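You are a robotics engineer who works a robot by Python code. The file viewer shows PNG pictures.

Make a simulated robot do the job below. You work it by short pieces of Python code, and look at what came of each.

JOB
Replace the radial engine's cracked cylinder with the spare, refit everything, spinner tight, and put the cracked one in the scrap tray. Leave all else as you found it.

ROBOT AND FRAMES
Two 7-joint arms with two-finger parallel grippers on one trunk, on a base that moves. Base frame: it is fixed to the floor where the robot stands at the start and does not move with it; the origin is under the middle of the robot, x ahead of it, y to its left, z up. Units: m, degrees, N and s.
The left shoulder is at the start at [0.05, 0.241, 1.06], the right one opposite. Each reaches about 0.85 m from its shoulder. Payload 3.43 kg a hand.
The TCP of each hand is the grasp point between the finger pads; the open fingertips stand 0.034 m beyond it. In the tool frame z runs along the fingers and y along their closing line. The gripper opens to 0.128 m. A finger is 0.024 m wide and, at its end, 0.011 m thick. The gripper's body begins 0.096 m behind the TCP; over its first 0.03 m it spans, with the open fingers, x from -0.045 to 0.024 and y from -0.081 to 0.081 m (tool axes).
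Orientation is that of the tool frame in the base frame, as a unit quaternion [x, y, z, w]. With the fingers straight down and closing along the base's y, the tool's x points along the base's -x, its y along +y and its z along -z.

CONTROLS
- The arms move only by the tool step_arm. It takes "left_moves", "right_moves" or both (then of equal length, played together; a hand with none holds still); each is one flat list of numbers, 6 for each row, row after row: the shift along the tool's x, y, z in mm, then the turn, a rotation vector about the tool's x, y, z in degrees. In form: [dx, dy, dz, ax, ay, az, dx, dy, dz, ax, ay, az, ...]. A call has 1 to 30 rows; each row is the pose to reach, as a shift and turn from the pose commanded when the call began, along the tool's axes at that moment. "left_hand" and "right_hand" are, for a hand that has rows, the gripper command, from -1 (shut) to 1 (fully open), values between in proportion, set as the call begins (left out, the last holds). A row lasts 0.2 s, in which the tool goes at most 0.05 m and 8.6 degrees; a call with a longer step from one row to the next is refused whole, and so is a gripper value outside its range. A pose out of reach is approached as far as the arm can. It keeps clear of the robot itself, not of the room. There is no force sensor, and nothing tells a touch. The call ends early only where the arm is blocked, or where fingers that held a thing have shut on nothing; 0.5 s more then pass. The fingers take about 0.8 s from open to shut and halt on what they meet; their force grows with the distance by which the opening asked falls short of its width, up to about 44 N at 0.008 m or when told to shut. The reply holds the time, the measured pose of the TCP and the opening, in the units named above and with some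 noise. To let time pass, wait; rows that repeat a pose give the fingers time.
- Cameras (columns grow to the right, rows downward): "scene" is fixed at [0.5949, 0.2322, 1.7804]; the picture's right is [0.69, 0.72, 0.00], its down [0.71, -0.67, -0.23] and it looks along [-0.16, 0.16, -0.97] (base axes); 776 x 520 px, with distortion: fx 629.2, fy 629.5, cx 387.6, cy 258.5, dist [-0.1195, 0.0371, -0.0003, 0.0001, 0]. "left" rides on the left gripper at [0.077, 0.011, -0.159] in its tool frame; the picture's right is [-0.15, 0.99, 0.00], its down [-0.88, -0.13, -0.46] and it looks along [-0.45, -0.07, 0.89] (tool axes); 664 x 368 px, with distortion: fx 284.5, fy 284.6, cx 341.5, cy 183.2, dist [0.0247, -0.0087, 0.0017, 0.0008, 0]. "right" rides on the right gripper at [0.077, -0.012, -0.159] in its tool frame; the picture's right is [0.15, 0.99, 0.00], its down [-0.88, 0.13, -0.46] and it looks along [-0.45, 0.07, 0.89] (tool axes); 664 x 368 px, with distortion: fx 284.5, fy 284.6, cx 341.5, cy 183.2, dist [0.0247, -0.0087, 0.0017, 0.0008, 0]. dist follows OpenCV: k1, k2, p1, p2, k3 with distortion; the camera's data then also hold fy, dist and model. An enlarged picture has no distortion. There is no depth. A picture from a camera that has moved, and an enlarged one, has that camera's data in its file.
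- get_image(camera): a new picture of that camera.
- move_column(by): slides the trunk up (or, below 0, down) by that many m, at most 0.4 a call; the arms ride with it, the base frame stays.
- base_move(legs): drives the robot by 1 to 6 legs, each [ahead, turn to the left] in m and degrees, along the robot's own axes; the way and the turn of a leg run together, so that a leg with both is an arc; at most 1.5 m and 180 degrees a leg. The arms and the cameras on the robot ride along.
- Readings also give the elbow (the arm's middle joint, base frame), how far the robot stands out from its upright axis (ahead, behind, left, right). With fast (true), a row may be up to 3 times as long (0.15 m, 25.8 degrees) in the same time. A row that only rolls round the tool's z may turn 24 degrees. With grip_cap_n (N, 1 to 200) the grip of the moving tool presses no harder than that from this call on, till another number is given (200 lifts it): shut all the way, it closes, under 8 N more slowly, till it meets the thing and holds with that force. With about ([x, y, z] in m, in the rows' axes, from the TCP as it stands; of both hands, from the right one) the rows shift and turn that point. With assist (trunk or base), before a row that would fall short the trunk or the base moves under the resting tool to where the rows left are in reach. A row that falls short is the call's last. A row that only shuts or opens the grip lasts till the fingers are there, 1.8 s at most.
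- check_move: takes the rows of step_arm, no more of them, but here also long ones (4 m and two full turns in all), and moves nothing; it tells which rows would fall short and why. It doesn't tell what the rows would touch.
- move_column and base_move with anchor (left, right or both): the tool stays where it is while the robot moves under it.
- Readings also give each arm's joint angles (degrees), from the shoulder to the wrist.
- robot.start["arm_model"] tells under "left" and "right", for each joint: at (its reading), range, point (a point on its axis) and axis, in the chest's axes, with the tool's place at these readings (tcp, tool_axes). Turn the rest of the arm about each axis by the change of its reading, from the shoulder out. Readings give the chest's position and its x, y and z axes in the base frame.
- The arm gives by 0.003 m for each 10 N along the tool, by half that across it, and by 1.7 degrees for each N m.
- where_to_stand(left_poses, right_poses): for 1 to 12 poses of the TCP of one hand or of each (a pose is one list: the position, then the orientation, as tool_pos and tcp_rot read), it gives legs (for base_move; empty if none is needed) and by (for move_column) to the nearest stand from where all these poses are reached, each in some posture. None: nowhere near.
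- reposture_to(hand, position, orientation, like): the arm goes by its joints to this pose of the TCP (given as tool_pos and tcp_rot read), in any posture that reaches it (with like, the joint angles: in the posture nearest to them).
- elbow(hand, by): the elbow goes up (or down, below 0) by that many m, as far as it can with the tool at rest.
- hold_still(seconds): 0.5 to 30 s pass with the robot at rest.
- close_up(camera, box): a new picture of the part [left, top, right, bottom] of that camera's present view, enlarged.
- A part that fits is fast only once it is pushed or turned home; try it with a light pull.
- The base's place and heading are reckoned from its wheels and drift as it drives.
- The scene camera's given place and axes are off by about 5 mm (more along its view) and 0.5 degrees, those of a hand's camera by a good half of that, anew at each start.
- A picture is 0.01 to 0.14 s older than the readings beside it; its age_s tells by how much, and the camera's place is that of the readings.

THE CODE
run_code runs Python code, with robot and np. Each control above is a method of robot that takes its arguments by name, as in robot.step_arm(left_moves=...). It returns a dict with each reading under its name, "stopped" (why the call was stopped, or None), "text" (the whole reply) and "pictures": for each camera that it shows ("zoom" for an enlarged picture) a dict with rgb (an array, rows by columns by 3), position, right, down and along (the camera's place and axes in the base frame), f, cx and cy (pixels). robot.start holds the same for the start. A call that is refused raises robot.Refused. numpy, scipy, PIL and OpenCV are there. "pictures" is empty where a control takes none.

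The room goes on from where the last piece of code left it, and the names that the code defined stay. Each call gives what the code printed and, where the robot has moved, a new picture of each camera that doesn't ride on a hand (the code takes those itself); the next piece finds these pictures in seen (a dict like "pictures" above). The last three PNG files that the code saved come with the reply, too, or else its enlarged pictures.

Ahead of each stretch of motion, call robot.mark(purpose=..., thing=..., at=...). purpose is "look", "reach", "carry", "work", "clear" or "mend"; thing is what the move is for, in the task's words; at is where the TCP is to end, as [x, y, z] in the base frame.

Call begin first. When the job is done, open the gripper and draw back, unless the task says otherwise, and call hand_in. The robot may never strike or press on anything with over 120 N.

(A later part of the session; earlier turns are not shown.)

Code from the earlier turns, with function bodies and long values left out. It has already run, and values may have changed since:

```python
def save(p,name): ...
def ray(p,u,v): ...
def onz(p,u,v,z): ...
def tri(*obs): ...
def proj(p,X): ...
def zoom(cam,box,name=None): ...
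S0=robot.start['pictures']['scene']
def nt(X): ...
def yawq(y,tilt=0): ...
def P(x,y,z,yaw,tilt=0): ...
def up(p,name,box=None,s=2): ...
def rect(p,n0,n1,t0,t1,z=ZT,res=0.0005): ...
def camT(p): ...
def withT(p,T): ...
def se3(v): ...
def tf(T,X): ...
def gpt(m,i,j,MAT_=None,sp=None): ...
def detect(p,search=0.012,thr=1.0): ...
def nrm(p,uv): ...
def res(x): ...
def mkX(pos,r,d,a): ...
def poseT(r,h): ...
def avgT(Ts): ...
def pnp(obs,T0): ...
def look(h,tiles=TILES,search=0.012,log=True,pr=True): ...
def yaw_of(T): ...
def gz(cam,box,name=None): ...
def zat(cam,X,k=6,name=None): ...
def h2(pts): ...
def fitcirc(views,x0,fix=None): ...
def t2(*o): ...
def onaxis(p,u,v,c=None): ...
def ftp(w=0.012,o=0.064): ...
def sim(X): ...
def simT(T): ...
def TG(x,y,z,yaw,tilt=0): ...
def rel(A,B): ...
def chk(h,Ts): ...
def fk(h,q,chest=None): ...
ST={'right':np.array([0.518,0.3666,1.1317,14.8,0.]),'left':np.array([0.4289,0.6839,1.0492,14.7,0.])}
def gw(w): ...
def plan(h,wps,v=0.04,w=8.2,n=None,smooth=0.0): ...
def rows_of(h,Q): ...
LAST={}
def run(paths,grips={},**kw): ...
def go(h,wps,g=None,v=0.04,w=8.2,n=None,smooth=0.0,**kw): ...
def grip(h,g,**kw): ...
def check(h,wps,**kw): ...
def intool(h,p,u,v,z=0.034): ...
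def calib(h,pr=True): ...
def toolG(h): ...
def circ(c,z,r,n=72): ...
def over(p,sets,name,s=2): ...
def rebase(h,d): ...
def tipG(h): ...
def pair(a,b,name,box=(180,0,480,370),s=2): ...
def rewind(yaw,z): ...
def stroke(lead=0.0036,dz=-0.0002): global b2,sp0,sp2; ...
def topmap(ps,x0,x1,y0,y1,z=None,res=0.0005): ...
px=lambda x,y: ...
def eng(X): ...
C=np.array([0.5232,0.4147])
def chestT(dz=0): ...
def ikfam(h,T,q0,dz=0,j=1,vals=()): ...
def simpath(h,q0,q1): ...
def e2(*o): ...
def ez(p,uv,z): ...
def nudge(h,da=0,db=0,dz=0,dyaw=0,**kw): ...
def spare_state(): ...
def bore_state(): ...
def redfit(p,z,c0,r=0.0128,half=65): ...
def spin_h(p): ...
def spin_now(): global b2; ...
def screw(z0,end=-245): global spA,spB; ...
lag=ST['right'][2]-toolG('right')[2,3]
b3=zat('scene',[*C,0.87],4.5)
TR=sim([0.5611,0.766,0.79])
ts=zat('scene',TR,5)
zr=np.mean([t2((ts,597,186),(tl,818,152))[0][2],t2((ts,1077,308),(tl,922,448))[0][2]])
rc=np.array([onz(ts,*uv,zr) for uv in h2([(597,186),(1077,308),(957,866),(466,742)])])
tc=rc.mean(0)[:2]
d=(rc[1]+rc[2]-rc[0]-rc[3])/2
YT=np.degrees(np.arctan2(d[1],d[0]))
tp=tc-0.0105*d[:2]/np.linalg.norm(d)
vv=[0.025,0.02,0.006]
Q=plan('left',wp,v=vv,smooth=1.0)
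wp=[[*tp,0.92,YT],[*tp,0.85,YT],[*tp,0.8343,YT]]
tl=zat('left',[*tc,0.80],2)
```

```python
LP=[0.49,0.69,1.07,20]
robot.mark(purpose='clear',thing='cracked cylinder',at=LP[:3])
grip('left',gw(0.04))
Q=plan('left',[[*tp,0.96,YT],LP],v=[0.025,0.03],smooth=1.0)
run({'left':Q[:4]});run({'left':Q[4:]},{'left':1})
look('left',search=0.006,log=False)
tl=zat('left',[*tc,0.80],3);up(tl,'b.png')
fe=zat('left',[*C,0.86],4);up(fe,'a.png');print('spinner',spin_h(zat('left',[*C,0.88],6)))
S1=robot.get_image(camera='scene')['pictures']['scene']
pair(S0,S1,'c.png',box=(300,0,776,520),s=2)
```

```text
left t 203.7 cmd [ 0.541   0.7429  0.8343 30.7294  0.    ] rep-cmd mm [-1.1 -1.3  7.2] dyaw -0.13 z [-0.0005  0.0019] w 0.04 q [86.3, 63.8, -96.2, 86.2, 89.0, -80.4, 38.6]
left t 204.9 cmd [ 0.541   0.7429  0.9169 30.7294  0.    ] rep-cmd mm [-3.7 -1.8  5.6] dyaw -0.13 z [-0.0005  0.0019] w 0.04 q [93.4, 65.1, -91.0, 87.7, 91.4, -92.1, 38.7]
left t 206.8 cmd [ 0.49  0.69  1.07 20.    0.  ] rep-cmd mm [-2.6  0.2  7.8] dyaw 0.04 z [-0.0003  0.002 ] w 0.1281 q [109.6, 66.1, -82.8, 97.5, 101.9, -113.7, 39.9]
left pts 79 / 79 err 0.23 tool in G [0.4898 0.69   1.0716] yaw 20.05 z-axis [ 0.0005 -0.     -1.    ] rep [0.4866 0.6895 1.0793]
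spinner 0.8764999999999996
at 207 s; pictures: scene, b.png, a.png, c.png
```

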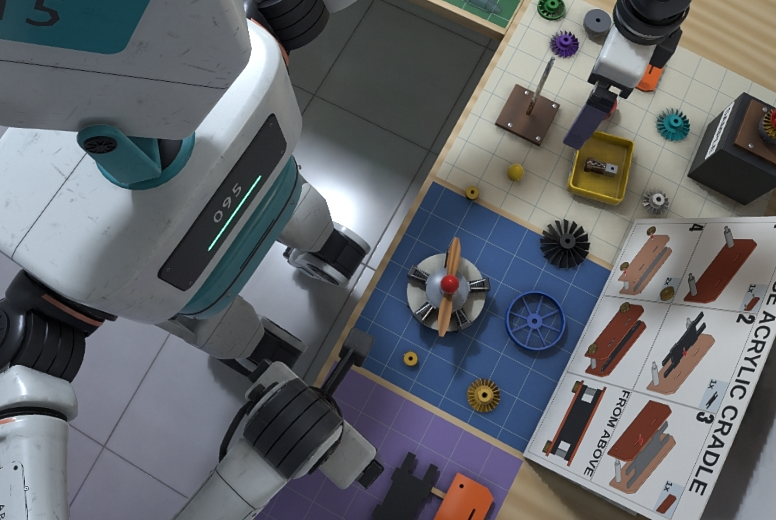

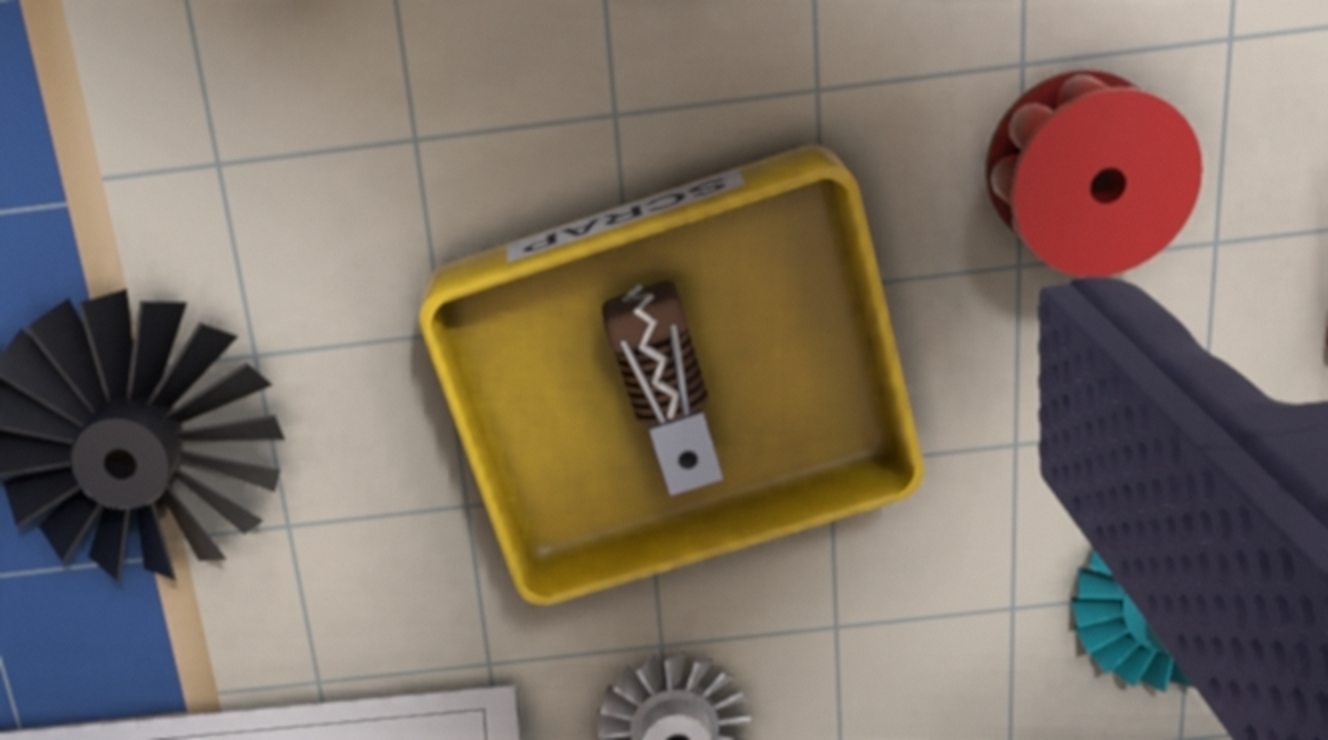

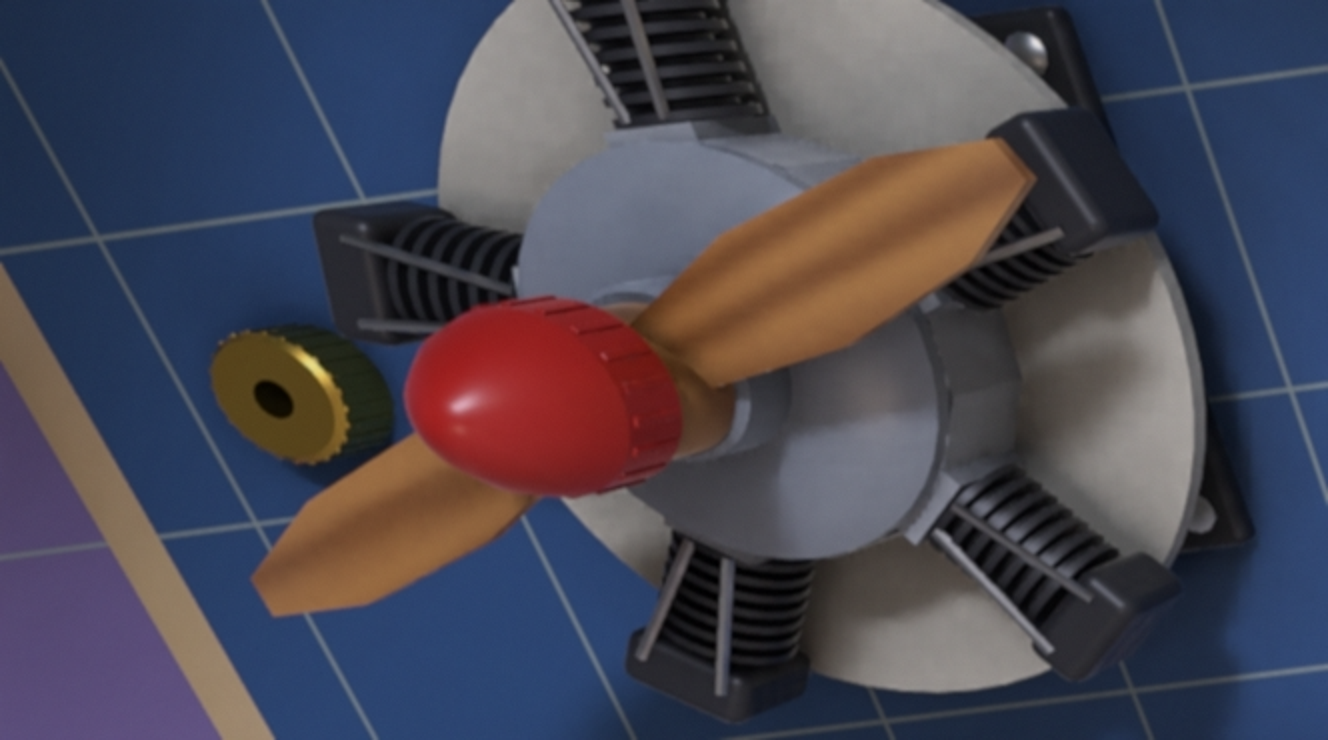

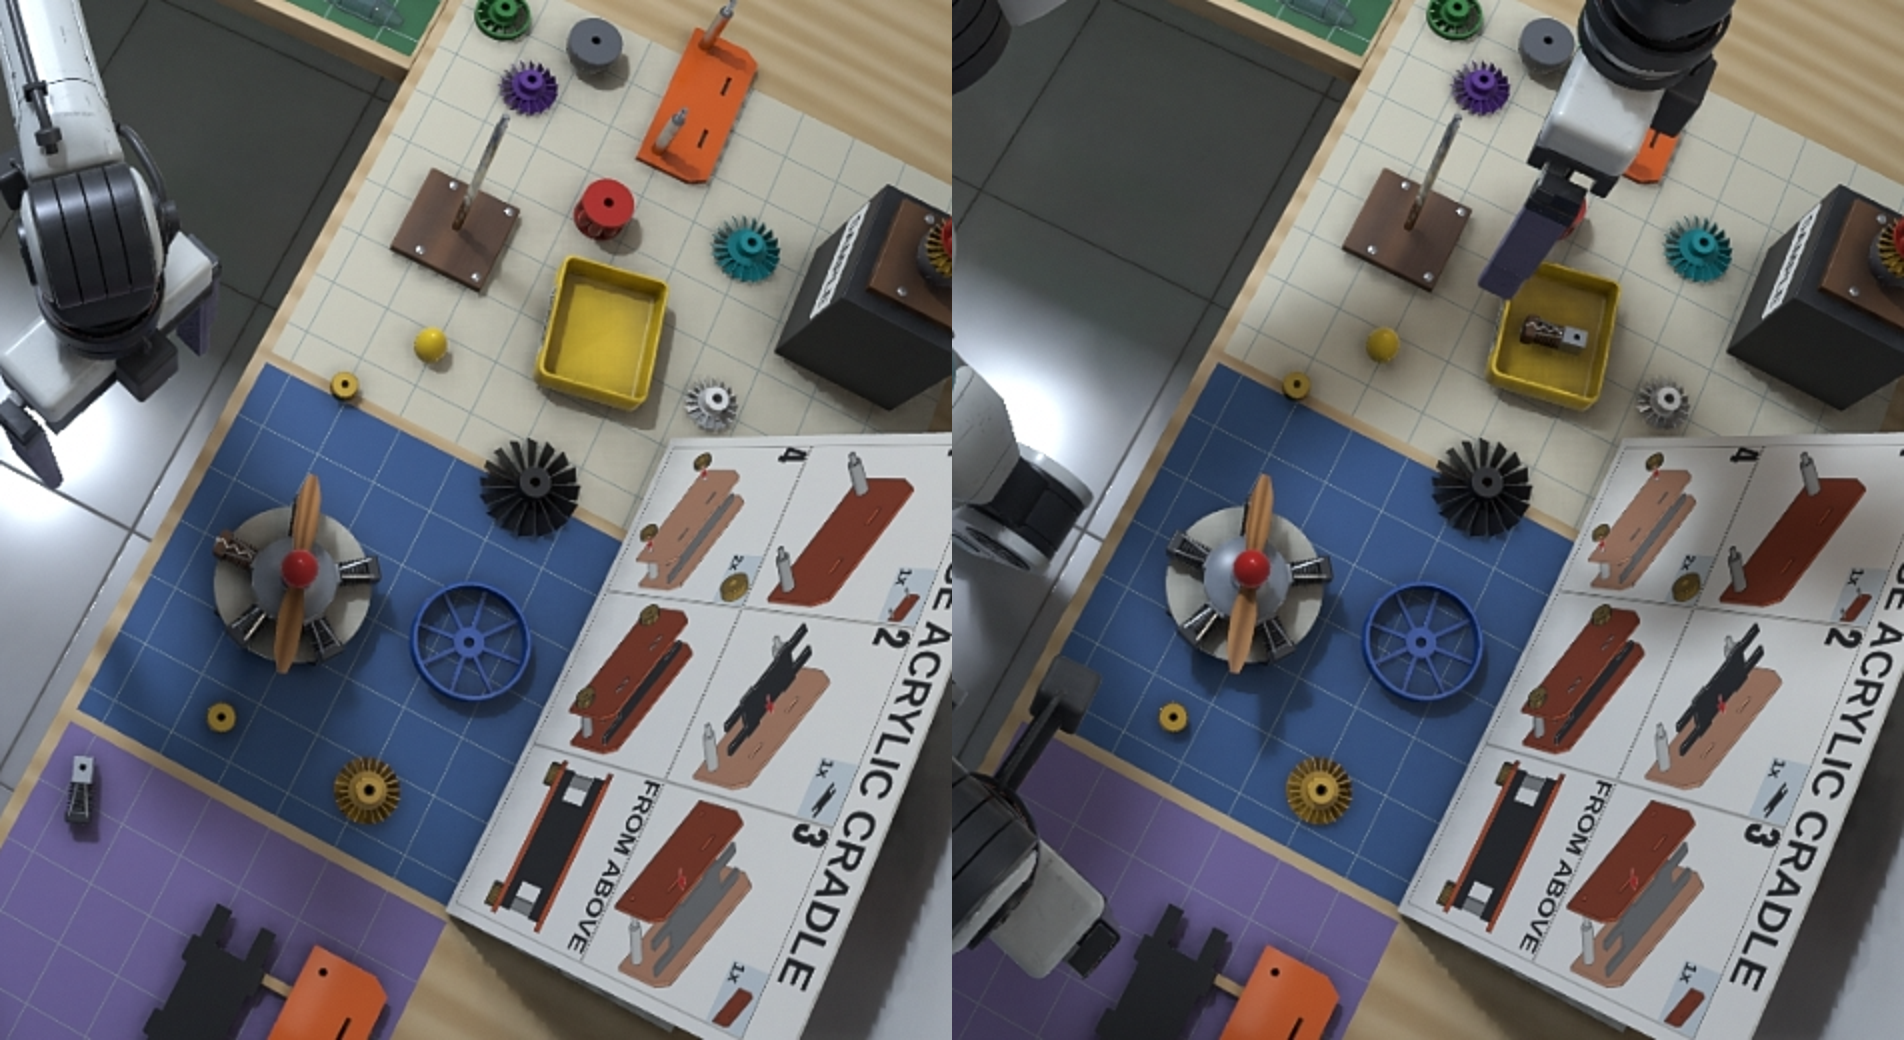

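Request:
hand_in()

```text
Handed in.
```

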